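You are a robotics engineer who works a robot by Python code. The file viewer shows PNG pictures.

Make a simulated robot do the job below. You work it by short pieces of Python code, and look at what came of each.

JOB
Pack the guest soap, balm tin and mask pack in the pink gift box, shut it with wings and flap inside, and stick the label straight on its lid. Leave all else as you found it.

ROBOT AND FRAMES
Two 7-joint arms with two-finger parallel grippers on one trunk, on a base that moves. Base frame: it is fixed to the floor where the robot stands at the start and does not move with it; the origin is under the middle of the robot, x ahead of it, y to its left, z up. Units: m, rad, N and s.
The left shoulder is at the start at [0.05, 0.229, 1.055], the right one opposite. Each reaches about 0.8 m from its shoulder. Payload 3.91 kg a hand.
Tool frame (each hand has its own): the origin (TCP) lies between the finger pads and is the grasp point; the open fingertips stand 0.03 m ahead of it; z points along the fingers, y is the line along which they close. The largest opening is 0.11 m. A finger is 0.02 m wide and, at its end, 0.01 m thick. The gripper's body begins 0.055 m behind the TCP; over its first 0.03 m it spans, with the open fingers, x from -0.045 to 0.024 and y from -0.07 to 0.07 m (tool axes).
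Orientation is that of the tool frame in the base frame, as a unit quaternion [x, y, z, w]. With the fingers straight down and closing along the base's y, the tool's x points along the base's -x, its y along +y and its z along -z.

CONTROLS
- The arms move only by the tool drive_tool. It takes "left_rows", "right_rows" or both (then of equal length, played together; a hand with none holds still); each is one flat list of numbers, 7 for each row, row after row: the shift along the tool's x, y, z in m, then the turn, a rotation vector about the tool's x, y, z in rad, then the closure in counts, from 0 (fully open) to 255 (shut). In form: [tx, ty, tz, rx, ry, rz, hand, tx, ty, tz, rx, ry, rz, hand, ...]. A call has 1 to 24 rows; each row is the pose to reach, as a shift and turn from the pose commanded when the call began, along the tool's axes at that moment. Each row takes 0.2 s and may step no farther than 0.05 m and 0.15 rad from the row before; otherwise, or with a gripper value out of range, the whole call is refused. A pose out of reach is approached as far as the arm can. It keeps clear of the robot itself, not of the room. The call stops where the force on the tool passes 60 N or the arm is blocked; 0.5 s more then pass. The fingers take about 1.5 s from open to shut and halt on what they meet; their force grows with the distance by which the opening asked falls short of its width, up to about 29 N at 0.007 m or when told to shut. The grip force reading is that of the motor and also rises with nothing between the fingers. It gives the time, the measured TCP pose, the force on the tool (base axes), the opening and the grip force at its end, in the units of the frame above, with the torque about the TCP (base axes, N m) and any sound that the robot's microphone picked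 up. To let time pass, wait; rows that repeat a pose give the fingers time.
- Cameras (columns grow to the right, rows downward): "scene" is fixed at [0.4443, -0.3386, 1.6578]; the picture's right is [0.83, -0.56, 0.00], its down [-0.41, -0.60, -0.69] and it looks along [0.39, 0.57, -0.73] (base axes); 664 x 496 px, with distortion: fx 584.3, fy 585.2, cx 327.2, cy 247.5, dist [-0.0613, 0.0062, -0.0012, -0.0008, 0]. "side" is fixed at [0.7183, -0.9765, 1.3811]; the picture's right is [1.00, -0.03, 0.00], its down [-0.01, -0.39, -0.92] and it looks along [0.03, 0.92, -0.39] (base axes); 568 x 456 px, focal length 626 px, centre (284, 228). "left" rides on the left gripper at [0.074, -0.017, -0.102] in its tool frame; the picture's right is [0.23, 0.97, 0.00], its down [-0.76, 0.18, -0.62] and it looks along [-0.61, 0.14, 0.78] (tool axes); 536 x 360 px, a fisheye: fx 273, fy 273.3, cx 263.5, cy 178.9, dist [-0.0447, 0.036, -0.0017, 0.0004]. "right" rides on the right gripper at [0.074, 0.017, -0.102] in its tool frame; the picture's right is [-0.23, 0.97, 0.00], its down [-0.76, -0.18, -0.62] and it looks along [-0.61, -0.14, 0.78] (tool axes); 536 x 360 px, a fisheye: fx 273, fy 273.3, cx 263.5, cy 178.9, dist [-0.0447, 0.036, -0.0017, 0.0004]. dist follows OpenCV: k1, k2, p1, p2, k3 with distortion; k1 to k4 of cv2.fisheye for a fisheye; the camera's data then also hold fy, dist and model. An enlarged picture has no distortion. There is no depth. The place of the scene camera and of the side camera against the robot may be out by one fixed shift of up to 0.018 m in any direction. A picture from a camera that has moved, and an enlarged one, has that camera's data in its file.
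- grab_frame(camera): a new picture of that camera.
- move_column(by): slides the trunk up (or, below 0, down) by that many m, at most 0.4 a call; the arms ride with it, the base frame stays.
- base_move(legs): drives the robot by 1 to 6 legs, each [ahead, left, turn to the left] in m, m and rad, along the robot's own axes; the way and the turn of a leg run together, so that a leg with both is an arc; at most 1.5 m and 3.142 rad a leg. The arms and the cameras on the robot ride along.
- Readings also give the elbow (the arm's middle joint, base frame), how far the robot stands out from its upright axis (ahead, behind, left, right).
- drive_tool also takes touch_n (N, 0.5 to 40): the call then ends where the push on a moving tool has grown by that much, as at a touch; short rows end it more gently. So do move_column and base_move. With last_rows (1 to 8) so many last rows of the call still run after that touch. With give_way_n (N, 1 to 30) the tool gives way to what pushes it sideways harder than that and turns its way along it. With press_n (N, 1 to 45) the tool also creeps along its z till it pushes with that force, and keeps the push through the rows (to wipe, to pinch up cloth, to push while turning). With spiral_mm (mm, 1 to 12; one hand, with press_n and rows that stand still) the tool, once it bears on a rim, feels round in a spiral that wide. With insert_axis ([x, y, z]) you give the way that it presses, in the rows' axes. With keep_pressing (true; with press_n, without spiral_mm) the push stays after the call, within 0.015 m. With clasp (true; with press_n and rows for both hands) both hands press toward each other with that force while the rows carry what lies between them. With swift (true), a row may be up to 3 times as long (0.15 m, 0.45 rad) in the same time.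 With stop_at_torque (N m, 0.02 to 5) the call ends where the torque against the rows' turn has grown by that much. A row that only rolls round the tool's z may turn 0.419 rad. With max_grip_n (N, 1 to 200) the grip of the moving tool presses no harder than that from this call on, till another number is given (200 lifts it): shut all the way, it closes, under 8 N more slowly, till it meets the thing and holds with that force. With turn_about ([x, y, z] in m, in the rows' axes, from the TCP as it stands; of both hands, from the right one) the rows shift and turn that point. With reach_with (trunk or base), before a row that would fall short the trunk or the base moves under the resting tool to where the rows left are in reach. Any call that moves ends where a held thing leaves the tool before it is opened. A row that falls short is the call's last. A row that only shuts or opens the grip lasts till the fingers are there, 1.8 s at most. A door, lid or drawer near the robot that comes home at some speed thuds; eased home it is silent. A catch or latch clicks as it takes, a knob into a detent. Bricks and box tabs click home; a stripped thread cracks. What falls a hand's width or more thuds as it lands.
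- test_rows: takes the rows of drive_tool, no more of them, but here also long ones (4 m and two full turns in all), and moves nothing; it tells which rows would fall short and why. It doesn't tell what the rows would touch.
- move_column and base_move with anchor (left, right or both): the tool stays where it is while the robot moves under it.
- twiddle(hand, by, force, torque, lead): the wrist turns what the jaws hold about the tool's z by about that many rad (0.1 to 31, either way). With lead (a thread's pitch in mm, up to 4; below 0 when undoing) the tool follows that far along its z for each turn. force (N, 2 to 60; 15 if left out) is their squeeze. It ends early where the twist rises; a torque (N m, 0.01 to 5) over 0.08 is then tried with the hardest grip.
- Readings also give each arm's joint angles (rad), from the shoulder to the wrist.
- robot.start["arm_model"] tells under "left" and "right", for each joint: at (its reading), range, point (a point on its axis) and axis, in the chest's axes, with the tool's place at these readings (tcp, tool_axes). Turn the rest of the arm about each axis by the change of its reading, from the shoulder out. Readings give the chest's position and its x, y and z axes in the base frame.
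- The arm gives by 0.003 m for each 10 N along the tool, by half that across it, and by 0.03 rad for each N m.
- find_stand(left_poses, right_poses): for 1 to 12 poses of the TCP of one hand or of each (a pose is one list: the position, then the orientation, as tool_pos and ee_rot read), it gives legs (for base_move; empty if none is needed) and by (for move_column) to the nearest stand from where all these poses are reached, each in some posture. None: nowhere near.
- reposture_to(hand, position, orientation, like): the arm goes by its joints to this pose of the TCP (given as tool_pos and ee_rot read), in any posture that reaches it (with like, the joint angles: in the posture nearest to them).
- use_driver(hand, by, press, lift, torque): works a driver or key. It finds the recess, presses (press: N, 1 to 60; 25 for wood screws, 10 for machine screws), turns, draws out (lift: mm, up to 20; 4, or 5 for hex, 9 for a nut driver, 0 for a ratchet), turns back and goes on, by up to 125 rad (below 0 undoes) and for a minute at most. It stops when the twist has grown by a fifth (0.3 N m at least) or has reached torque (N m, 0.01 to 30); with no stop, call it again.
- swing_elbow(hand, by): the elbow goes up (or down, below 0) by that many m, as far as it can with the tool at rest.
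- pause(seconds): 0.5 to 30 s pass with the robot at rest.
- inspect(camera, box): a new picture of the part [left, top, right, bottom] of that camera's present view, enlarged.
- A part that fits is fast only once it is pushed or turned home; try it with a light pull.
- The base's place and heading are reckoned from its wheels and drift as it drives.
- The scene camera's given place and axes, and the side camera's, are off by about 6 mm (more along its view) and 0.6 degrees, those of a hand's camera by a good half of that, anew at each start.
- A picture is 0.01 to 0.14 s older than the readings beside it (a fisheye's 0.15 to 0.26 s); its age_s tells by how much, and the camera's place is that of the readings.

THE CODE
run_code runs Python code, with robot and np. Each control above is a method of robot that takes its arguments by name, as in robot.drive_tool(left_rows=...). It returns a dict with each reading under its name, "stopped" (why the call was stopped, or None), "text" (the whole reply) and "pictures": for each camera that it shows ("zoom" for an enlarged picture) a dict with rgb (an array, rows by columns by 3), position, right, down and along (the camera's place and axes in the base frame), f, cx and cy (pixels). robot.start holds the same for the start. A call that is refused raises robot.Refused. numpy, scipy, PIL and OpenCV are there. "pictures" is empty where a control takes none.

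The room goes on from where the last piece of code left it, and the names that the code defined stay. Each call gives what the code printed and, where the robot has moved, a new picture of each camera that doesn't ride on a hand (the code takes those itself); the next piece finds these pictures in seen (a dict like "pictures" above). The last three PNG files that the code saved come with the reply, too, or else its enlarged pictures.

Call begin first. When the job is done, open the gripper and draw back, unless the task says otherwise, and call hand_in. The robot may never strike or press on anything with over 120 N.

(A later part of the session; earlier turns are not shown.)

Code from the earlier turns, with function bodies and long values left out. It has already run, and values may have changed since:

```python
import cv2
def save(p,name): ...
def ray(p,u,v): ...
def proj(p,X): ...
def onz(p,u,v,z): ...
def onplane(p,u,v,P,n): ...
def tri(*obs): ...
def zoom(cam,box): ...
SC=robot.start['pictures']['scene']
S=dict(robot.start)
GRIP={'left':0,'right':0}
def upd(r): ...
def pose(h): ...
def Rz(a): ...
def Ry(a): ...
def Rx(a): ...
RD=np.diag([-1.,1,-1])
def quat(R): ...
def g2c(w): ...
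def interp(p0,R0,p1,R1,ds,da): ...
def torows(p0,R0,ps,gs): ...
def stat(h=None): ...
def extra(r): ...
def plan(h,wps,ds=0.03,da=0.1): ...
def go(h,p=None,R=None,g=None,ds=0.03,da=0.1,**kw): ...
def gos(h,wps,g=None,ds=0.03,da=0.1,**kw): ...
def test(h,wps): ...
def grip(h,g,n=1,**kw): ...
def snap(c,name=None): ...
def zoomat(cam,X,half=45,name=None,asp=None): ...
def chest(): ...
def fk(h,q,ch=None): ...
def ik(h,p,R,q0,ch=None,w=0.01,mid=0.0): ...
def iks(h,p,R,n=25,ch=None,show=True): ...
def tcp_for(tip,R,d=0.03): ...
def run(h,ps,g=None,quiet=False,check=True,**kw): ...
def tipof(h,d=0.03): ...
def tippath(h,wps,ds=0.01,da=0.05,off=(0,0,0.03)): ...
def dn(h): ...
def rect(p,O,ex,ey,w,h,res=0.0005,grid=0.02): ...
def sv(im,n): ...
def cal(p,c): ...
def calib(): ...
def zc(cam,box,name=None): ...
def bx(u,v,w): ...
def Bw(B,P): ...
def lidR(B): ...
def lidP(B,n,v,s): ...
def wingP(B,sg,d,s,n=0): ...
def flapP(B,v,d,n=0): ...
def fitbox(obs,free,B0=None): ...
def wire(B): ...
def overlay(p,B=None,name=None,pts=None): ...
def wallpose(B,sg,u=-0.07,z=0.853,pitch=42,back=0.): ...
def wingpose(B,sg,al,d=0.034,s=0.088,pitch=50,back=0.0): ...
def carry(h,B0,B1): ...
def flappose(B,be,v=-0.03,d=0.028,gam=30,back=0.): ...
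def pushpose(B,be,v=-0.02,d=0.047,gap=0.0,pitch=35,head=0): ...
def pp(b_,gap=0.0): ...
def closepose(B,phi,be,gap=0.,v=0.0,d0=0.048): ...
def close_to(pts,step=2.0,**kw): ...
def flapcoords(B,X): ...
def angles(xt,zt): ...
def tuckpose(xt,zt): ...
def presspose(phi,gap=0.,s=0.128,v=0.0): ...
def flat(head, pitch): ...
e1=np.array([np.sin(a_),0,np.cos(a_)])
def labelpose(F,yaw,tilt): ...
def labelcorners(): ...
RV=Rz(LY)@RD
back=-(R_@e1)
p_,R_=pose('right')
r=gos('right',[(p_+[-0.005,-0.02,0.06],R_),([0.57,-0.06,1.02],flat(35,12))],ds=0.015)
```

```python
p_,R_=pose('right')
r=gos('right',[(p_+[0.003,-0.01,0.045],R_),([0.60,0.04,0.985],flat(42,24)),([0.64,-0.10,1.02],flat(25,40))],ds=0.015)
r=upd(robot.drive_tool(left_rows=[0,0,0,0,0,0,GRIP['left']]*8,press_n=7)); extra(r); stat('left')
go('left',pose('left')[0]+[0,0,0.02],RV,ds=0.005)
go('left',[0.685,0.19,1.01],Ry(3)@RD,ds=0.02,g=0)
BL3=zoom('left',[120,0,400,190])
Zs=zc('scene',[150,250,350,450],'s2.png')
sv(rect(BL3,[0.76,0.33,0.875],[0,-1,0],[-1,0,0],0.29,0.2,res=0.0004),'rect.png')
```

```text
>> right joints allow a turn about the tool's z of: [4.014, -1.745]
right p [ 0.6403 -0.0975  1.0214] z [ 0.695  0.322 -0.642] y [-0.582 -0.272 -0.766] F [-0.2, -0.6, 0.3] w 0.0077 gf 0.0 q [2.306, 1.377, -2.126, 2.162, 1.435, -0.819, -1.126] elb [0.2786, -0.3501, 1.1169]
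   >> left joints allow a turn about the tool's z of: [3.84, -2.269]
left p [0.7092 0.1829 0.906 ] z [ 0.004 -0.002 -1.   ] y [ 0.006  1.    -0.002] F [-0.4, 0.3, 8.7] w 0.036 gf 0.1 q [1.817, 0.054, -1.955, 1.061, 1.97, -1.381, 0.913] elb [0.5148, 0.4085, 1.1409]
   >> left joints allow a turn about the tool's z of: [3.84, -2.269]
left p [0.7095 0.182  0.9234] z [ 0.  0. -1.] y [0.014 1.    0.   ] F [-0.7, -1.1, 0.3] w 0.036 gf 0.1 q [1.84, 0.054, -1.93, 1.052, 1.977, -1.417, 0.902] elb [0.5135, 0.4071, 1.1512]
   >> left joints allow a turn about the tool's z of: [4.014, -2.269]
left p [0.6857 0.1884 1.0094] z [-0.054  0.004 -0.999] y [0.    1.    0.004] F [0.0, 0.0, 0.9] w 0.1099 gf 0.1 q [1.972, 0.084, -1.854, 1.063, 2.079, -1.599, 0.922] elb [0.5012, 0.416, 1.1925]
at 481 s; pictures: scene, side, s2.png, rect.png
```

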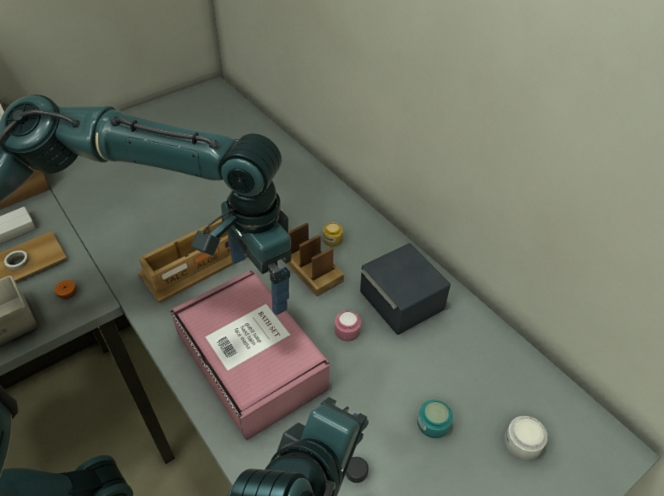

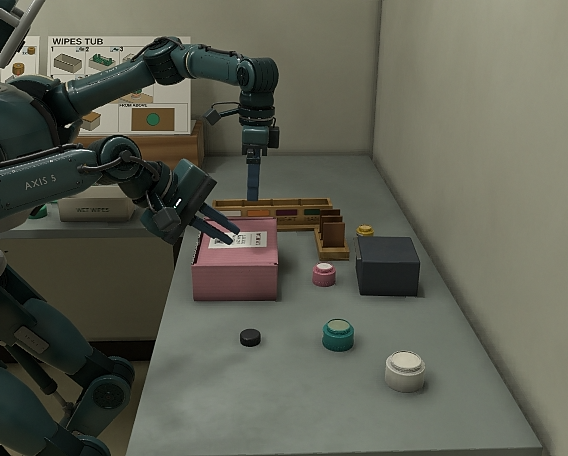

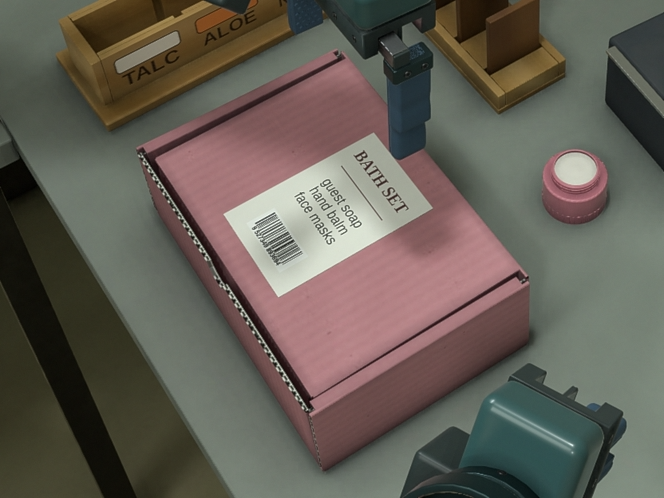

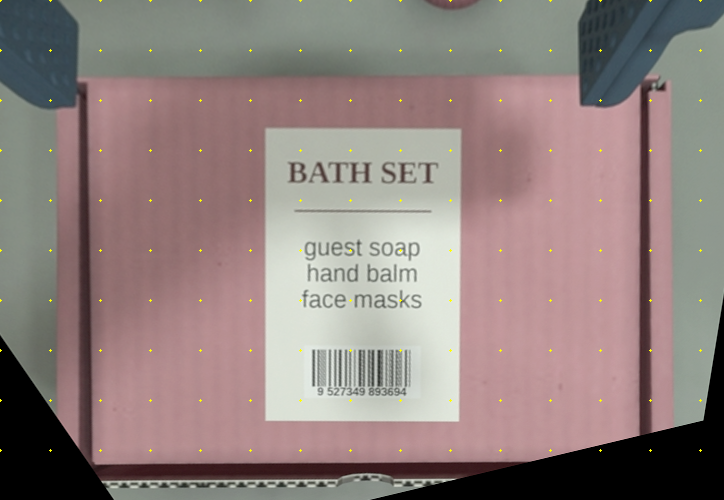

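```python
def lidz(x): return 0.876-(0.705-x)*0.042
def dab(x,y,f=8):
    z=lidz(x)+0.03
    go('left',[x,y,z+0.008],RV,ds=0.01,quiet=True)
    r=go('left',[x,y,z-0.005],RV,ds=0.002,touch_n=2.5,quiet=True)
    r=upd(robot.drive_tool(left_rows=[0,0,0,0,0,0,GRIP['left']]*8,press_n=f))
    print('dab',np.round(pose('left')[0],4),S['left_ft_force'],[l for l in r['text'].split('\n') if 'sound' in l or 'click' in l or 'heard' in l])
    go('left',pose('left')[0]+[0,0,0.009],RV,ds=0.005,quiet=True)
_extra=extra
def extra(r):
    keys=('left','right','clock','trunk travel','robot x','stands out','chest ','stopped in row')
    t=[l for l in r['text'].split('\n') if not l.startswith(keys)]
    if t: print('   >>',' | '.join(t))
go('left',[0.655,0.184,0.93],RV,ds=0.015,g=255); grip('left',255,2,max_grip_n=15)
for x in (0.655,0.625,0.685): dab(x,0.184)
grip('left',g2c(0.044),2)
for x in (0.698,0.670,0.642,0.612): dab(x,0.184)
go('left',[0.685,0.19,1.01],Ry(3)@RD,ds=0.02,g=0)
BL4=zoom('left',[120,0,400,190])
Zd=zc('side',[175,195,295,315],'s1.png')
sv(rect(BL4,[0.76,0.33,0.875],[0,-1,0],[-1,0,0],0.29,0.2,res=0.0004),'rect.png')
```

```text
left p [0.656  0.1858 0.9286] z [ 0.     0.002 -1.   ] y [0.004 1.    0.002] F [-0.7, 0.3, -0.4] w 0.0569 gf 0.2 q [1.909, 0.162, -1.936, 1.374, 1.967, -1.354, 1.1] elb [0.5091, 0.4417, 1.1766]
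left p [0.6546 0.1862 0.9286] z [-0.002  0.002 -1.   ] y [0.004 1.    0.002] F [0.8, 0.2, -0.1] w 0.0121 gf 0.1 q [1.909, 0.162, -1.934, 1.372, 1.969, -1.358, 1.1] elb [0.5091, 0.4417, 1.1766]
STOPPED stopped in row 6 (left hand): the force on the tool changed by as much as was asked; the commanded pose now lies on the row's line, as far along as the tool got
dab [0.6549 0.1848 0.9039] [-1.4, 1.3, 6.9] []
STOPPED stopped in row 6 (left hand): the force on the tool changed by as much as was asked; the commanded pose now lies on the row's line, as far along as the tool got
dab [0.6236 0.184  0.9026] [-0.6, 0.8, 8.6] []
STOPPED stopped in row 6 (left hand): the force on the tool changed by as much as was asked; the commanded pose now lies on the row's line, as far along as the tool got
dab [0.6844 0.1847 0.9045] [0.3, -0.2, 6.9] []
left p [0.6833 0.1853 0.9099] z [-0.002  0.004 -1.   ] y [0.01  1.    0.004] F [-0.9, 0.1, 0.3] w 0.0442 gf 0.0 q [1.824, 0.115, -1.913, 1.218, 1.918, -1.382, 1.016] elb [0.5144, 0.4256, 1.1493]
STOPPED stopped in row 7 (left hand): the force on the tool changed by as much as was asked; the commanded pose now lies on the row's line, as far along as the tool got
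dab [0.6988 0.184  0.9039] [-0.4, 0.9, 7.9] []
STOPPED stopped in row 6 (left hand): the force on the tool changed by as much as was asked; the commanded pose now lies on the row's line, as far along as the tool got
dab [0.6702 0.1847 0.9053] [-1.4, 1.7, 7.7] []
STOPPED stopped in row 7 (left hand): the force on the tool changed by as much as was asked; the commanded pose now lies on the row's line, as far along as the tool got
dab [0.6427 0.1829 0.9033] [-0.3, 0.8, 8.0] []
STOPPED stopped in row 6 (left hand): the force on the tool changed by as much as was asked; the commanded pose now lies on the row's line, as far along as the tool got
dab [0.6116 0.1839 0.903 ] [-0.9, 2.2, 8.0] []
left p [0.6856 0.1915 1.0097] z [-0.06  -0.004 -0.998] y [-0.006  1.    -0.004] F [0.1, 0.5, -0.6] w 0.1102 gf 0.0 q [1.918, 0.113, -1.759, 1.082, 1.995, -1.639, 0.951] elb [0.506, 0.4266, 1.1818]
at 525 s; pictures: scene, side, s1.png, rect.png
```

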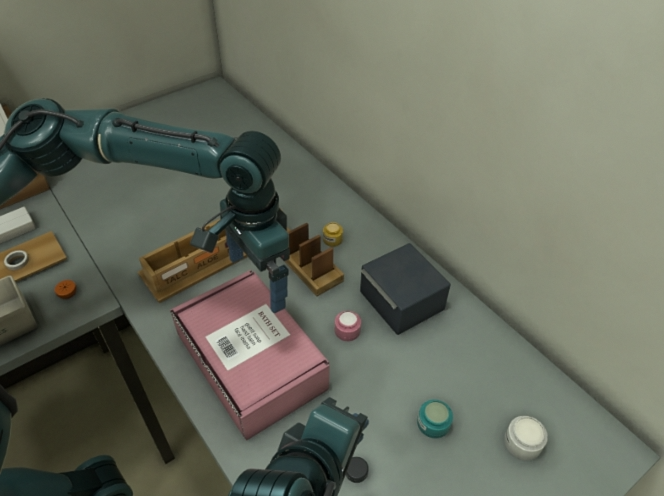

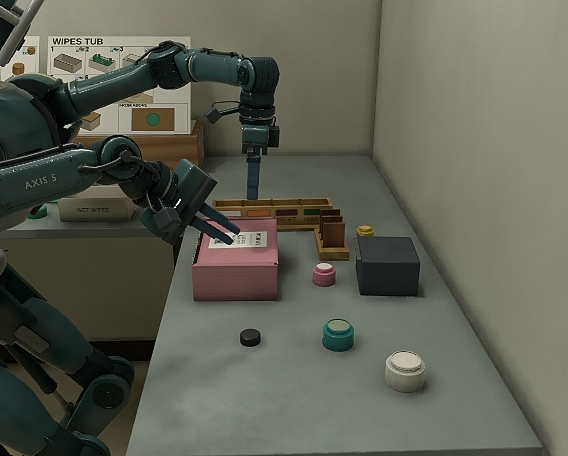

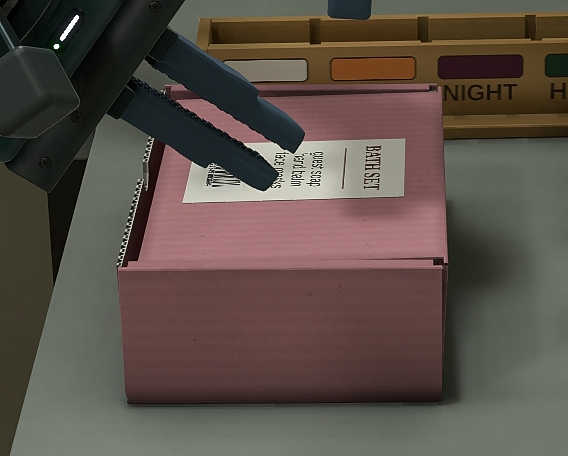

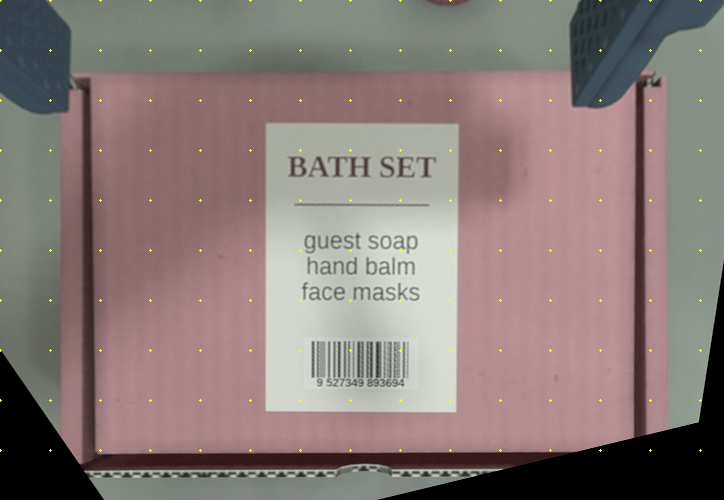

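```python
Za=zc('scene',[150,250,350,450])
go('left',[0.655,0.184,0.93],RV,ds=0.015,g=255); grip('left',255,3,max_grip_n=200)
go('left',[0.655,0.184,0.910],RV,ds=0.005)
r=go('left',[0.655,0.184,0.899],RV,ds=0.002,touch_n=2)
p_,R_=pose('left')
r=run('left',[(p_,R_)]*5+[(p_+[0,0.001*i,0],R_) for i in range(1,8)],press_n=2.5)
go('left',pose('left')[0]+[0,0,0.015],RV,ds=0.005)
go('left',[0.685,0.19,1.01],Ry(3)@RD,ds=0.02,g=0)
BL5=zoom('left',[120,0,400,190]); Zb=zc('scene',[150,250,350,450])
sv(rect(BL5,[0.76,0.33,0.875],[0,-1,0],[-1,0,0],0.29,0.2,res=0.0004),'rect.png')
sv(np.hstack([rect(z_,[0.76,0.33,0.875],[0,-1,0],[-1,0,0],0.29,0.2,res=0.0005) for z_ in (Za,Zb)]),'cmp.png')
```

```text
left p [0.6542 0.186  0.9302] z [ 0.004 -0.002 -1.   ] y [ 0.012  1.    -0.002] F [0.3, 0.3, -0.5] w 0.0718 gf 0.0 q [1.829, 0.187, -1.822, 1.379, 1.859, -1.424, 1.126] elb [0.5125, 0.4493, 1.1567]
left p [0.654  0.1855 0.9303] z [ 0.006 -0.002 -1.   ] y [ 0.014  1.    -0.002] F [-1.5, -0.9, -0.7] w 0.0 gf 22.3 q [1.829, 0.185, -1.822, 1.379, 1.857, -1.426, 1.127] elb [0.5137, 0.4501, 1.1558]
left p [0.6573 0.1842 0.9093] z [-0.004  0.006 -1.   ] y [0.002 1.    0.006] F [0.2, -0.4, 1.6] w 0.0 gf 22.6 q [1.792, 0.175, -1.836, 1.365, 1.834, -1.405, 1.134] elb [0.5129, 0.4436, 1.1438]
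STOPPED stopped in row 5 (left hand): the force on the tool changed by as much as was asked; the commanded pose now lies on the row's line, as far along as the tool got
left p [0.655  0.1829 0.9047] z [ 0.006  0.    -1.   ] y [0. 1. 0.] F [-0.3, 0.8, 0.1] w 0.0 gf 22.5 q [1.784, 0.18, -1.84, 1.382, 1.819, -1.388, 1.148] elb [0.5176, 0.4459, 1.1434]
left p [0.6547 0.1897 0.9045] z [ 0.006 -0.002 -1.   ] y [ 0.002  1.    -0.002] F [0.3, -1.0, 2.3] w 0.0 gf 22.6 q [1.784, 0.199, -1.838, 1.401, 1.813, -1.386, 1.147] elb [0.5166, 0.453, 1.1407]
left p [0.6569 0.191  0.9193] z [-0.004  0.006 -1.   ] y [0.012 1.    0.006] F [0.1, 0.6, 0.9] w 0.0 gf 22.8 q [1.801, 0.199, -1.82, 1.386, 1.833, -1.424, 1.126] elb [0.5125, 0.4495, 1.1463]
left p [0.6824 0.1911 1.0103] z [-0.056 -0.006 -0.998] y [ 0.004  1.    -0.006] F [-0.4, -0.6, 0.1] w 0.1052 gf 1.7 q [1.904, 0.122, -1.731, 1.107, 1.967, -1.641, 0.965] elb [0.5052, 0.4269, 1.1822]
at 536 s; pictures: scene, side, rect.png, cmp.png
```

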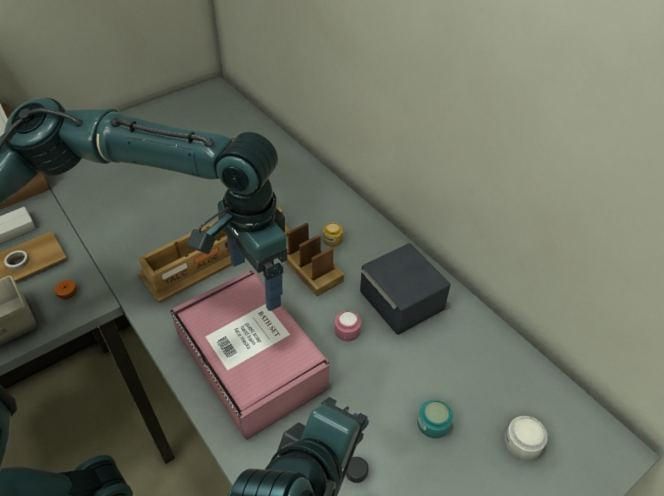

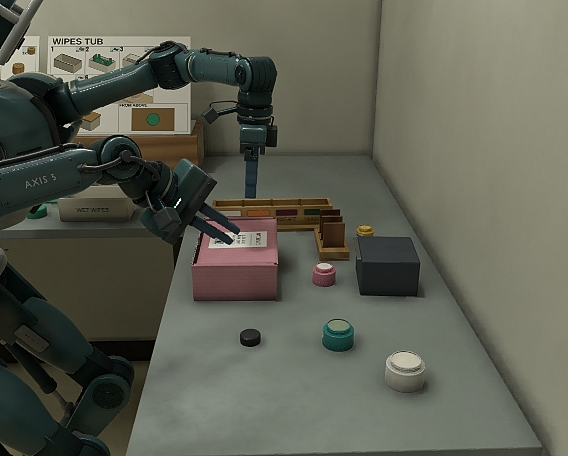

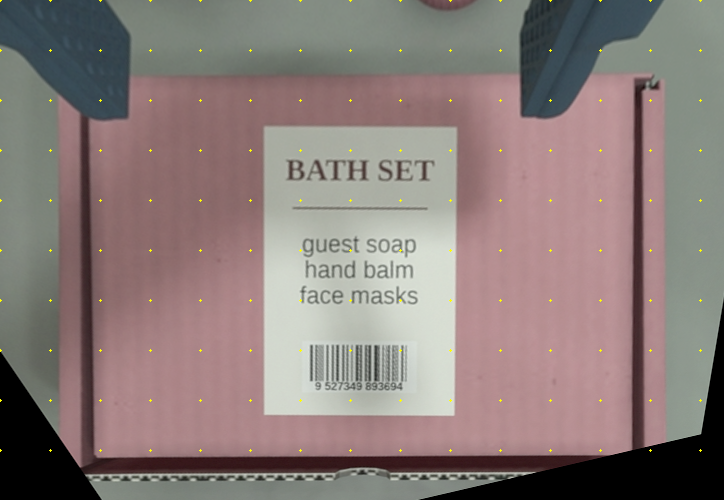

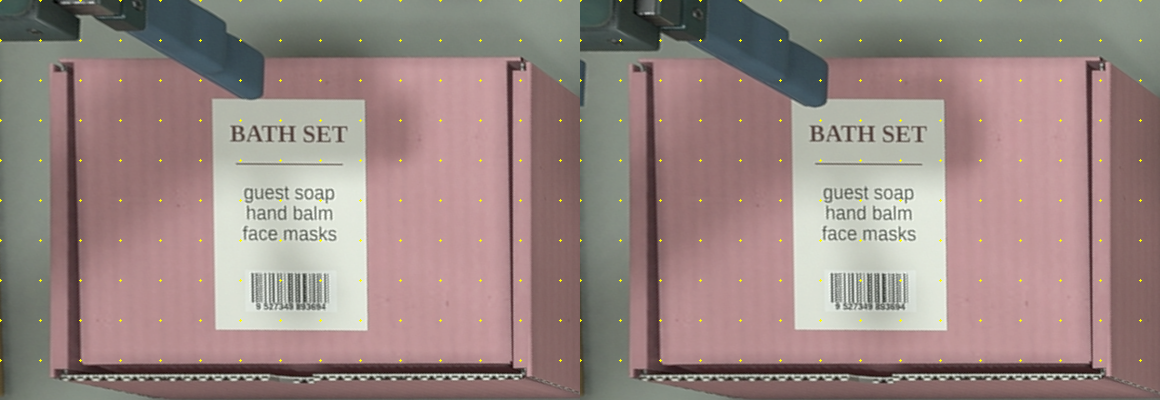

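```python
gos('left',[([0.62,0.33,1.08],Rz(-5)@Ry(-10)@RD),([0.53,0.44,1.08],Ry(-10)@RD)],g=0,ds=0.025)
gos('right',[([0.60,-0.16,1.08],flat(15,55))],g=0,ds=0.025)
r=upd(robot.base_move(legs=[[-0.16,-0.06,0]])); extra(r)
r=upd(robot.pause(seconds=15)); stat()
sc=snap('scene'); sd=snap('side')
def dif(a,b):
    A=np.asarray(a['rgb']).astype(float);B_=np.asarray(b['rgb']).astype(float)
    return np.clip(np.abs(cv2.GaussianBlur(A,(3,3),0)-cv2.GaussianBlur(B_,(3,3),0))*4,0,255).astype(np.uint8)
sv(dif(sc,SC),'d1.png')
Zs=zc('scene',[150,250,350,450],'s2.png'); Zd=zc('side',[175,195,295,315],'s1.png')
```

```text
left p [0.5287 0.4392 1.0769] z [ 0.183  0.002 -0.983] y [-0.004  1.     0.002] F [-1.0, -0.6, 0.3] w 0.1099 gf 0.0 q [2.218, 1.115, -1.658, 2.107, 1.918, -1.751, 1.016] elb [0.3388, 0.6776, 1.175]
right p [ 0.599  -0.1596  1.0778] z [ 0.552  0.146 -0.821] y [-0.793 -0.213 -0.571] F [-0.4, 0.1, -1.0] w 0.0968 gf 1.1 q [2.457, 1.405, -1.995, 2.059, 1.672, -1.344, -1.164] elb [0.2665, -0.3505, 1.1328]
left p [0.3688 0.3797 1.0781] z [ 0.181  0.002 -0.983] y [-0.002  1.     0.002] F [-0.2, -0.5, 0.1] w 0.1099 gf 0.0 q [2.218, 1.114, -1.66, 2.107, 1.918, -1.751, 1.018] elb [0.1786, 0.6187, 1.1747]
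right p [ 0.4379 -0.2211  1.0784] z [ 0.555  0.146 -0.819] y [-0.791 -0.212 -0.574] F [0.5, 0.2, -0.7] w 0.1103 gf 0.1 q [2.457, 1.405, -1.995, 2.059, 1.67, -1.342, -1.162] elb [0.1041, -0.4135, 1.1288]
at 557 s; pictures: scene, side, d1.png, s2.png, s1.png
```

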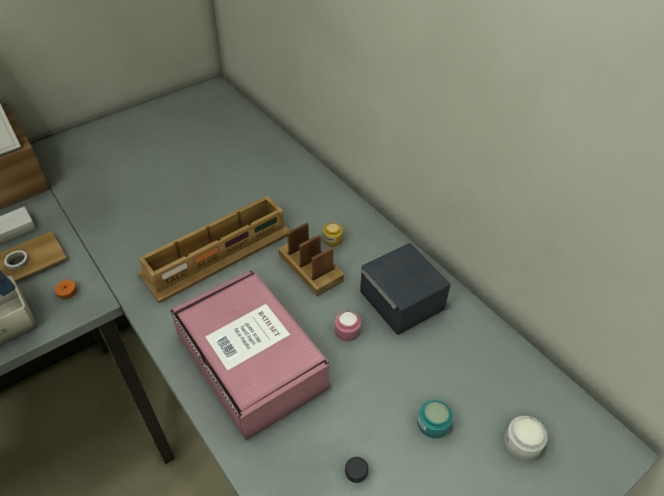

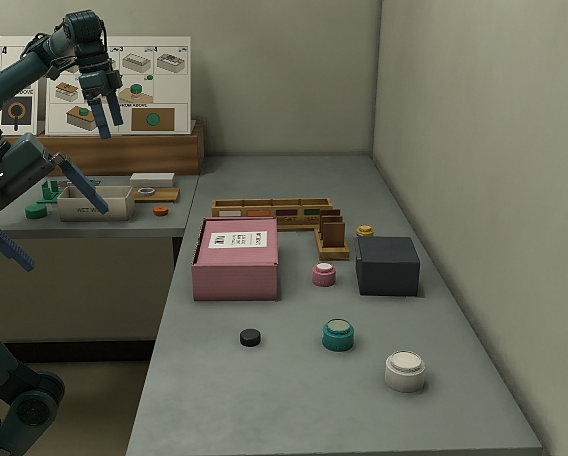

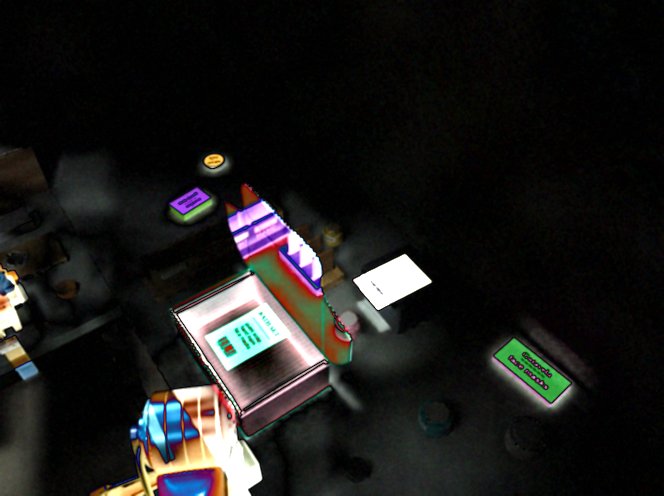

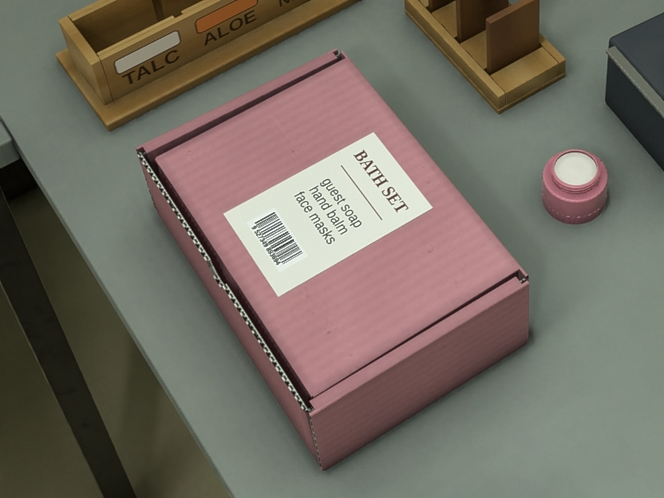

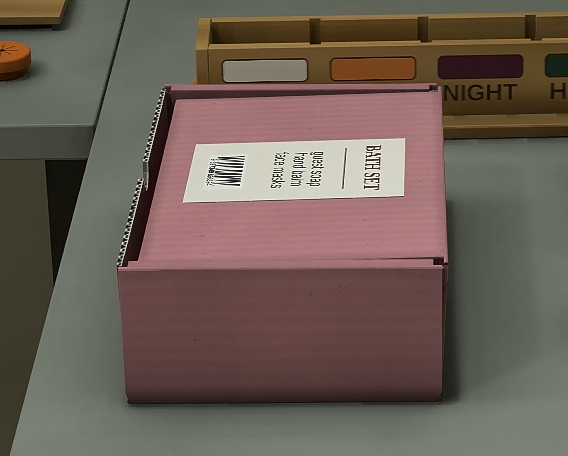

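Request:
hand_in()

```text
Handed in.
```

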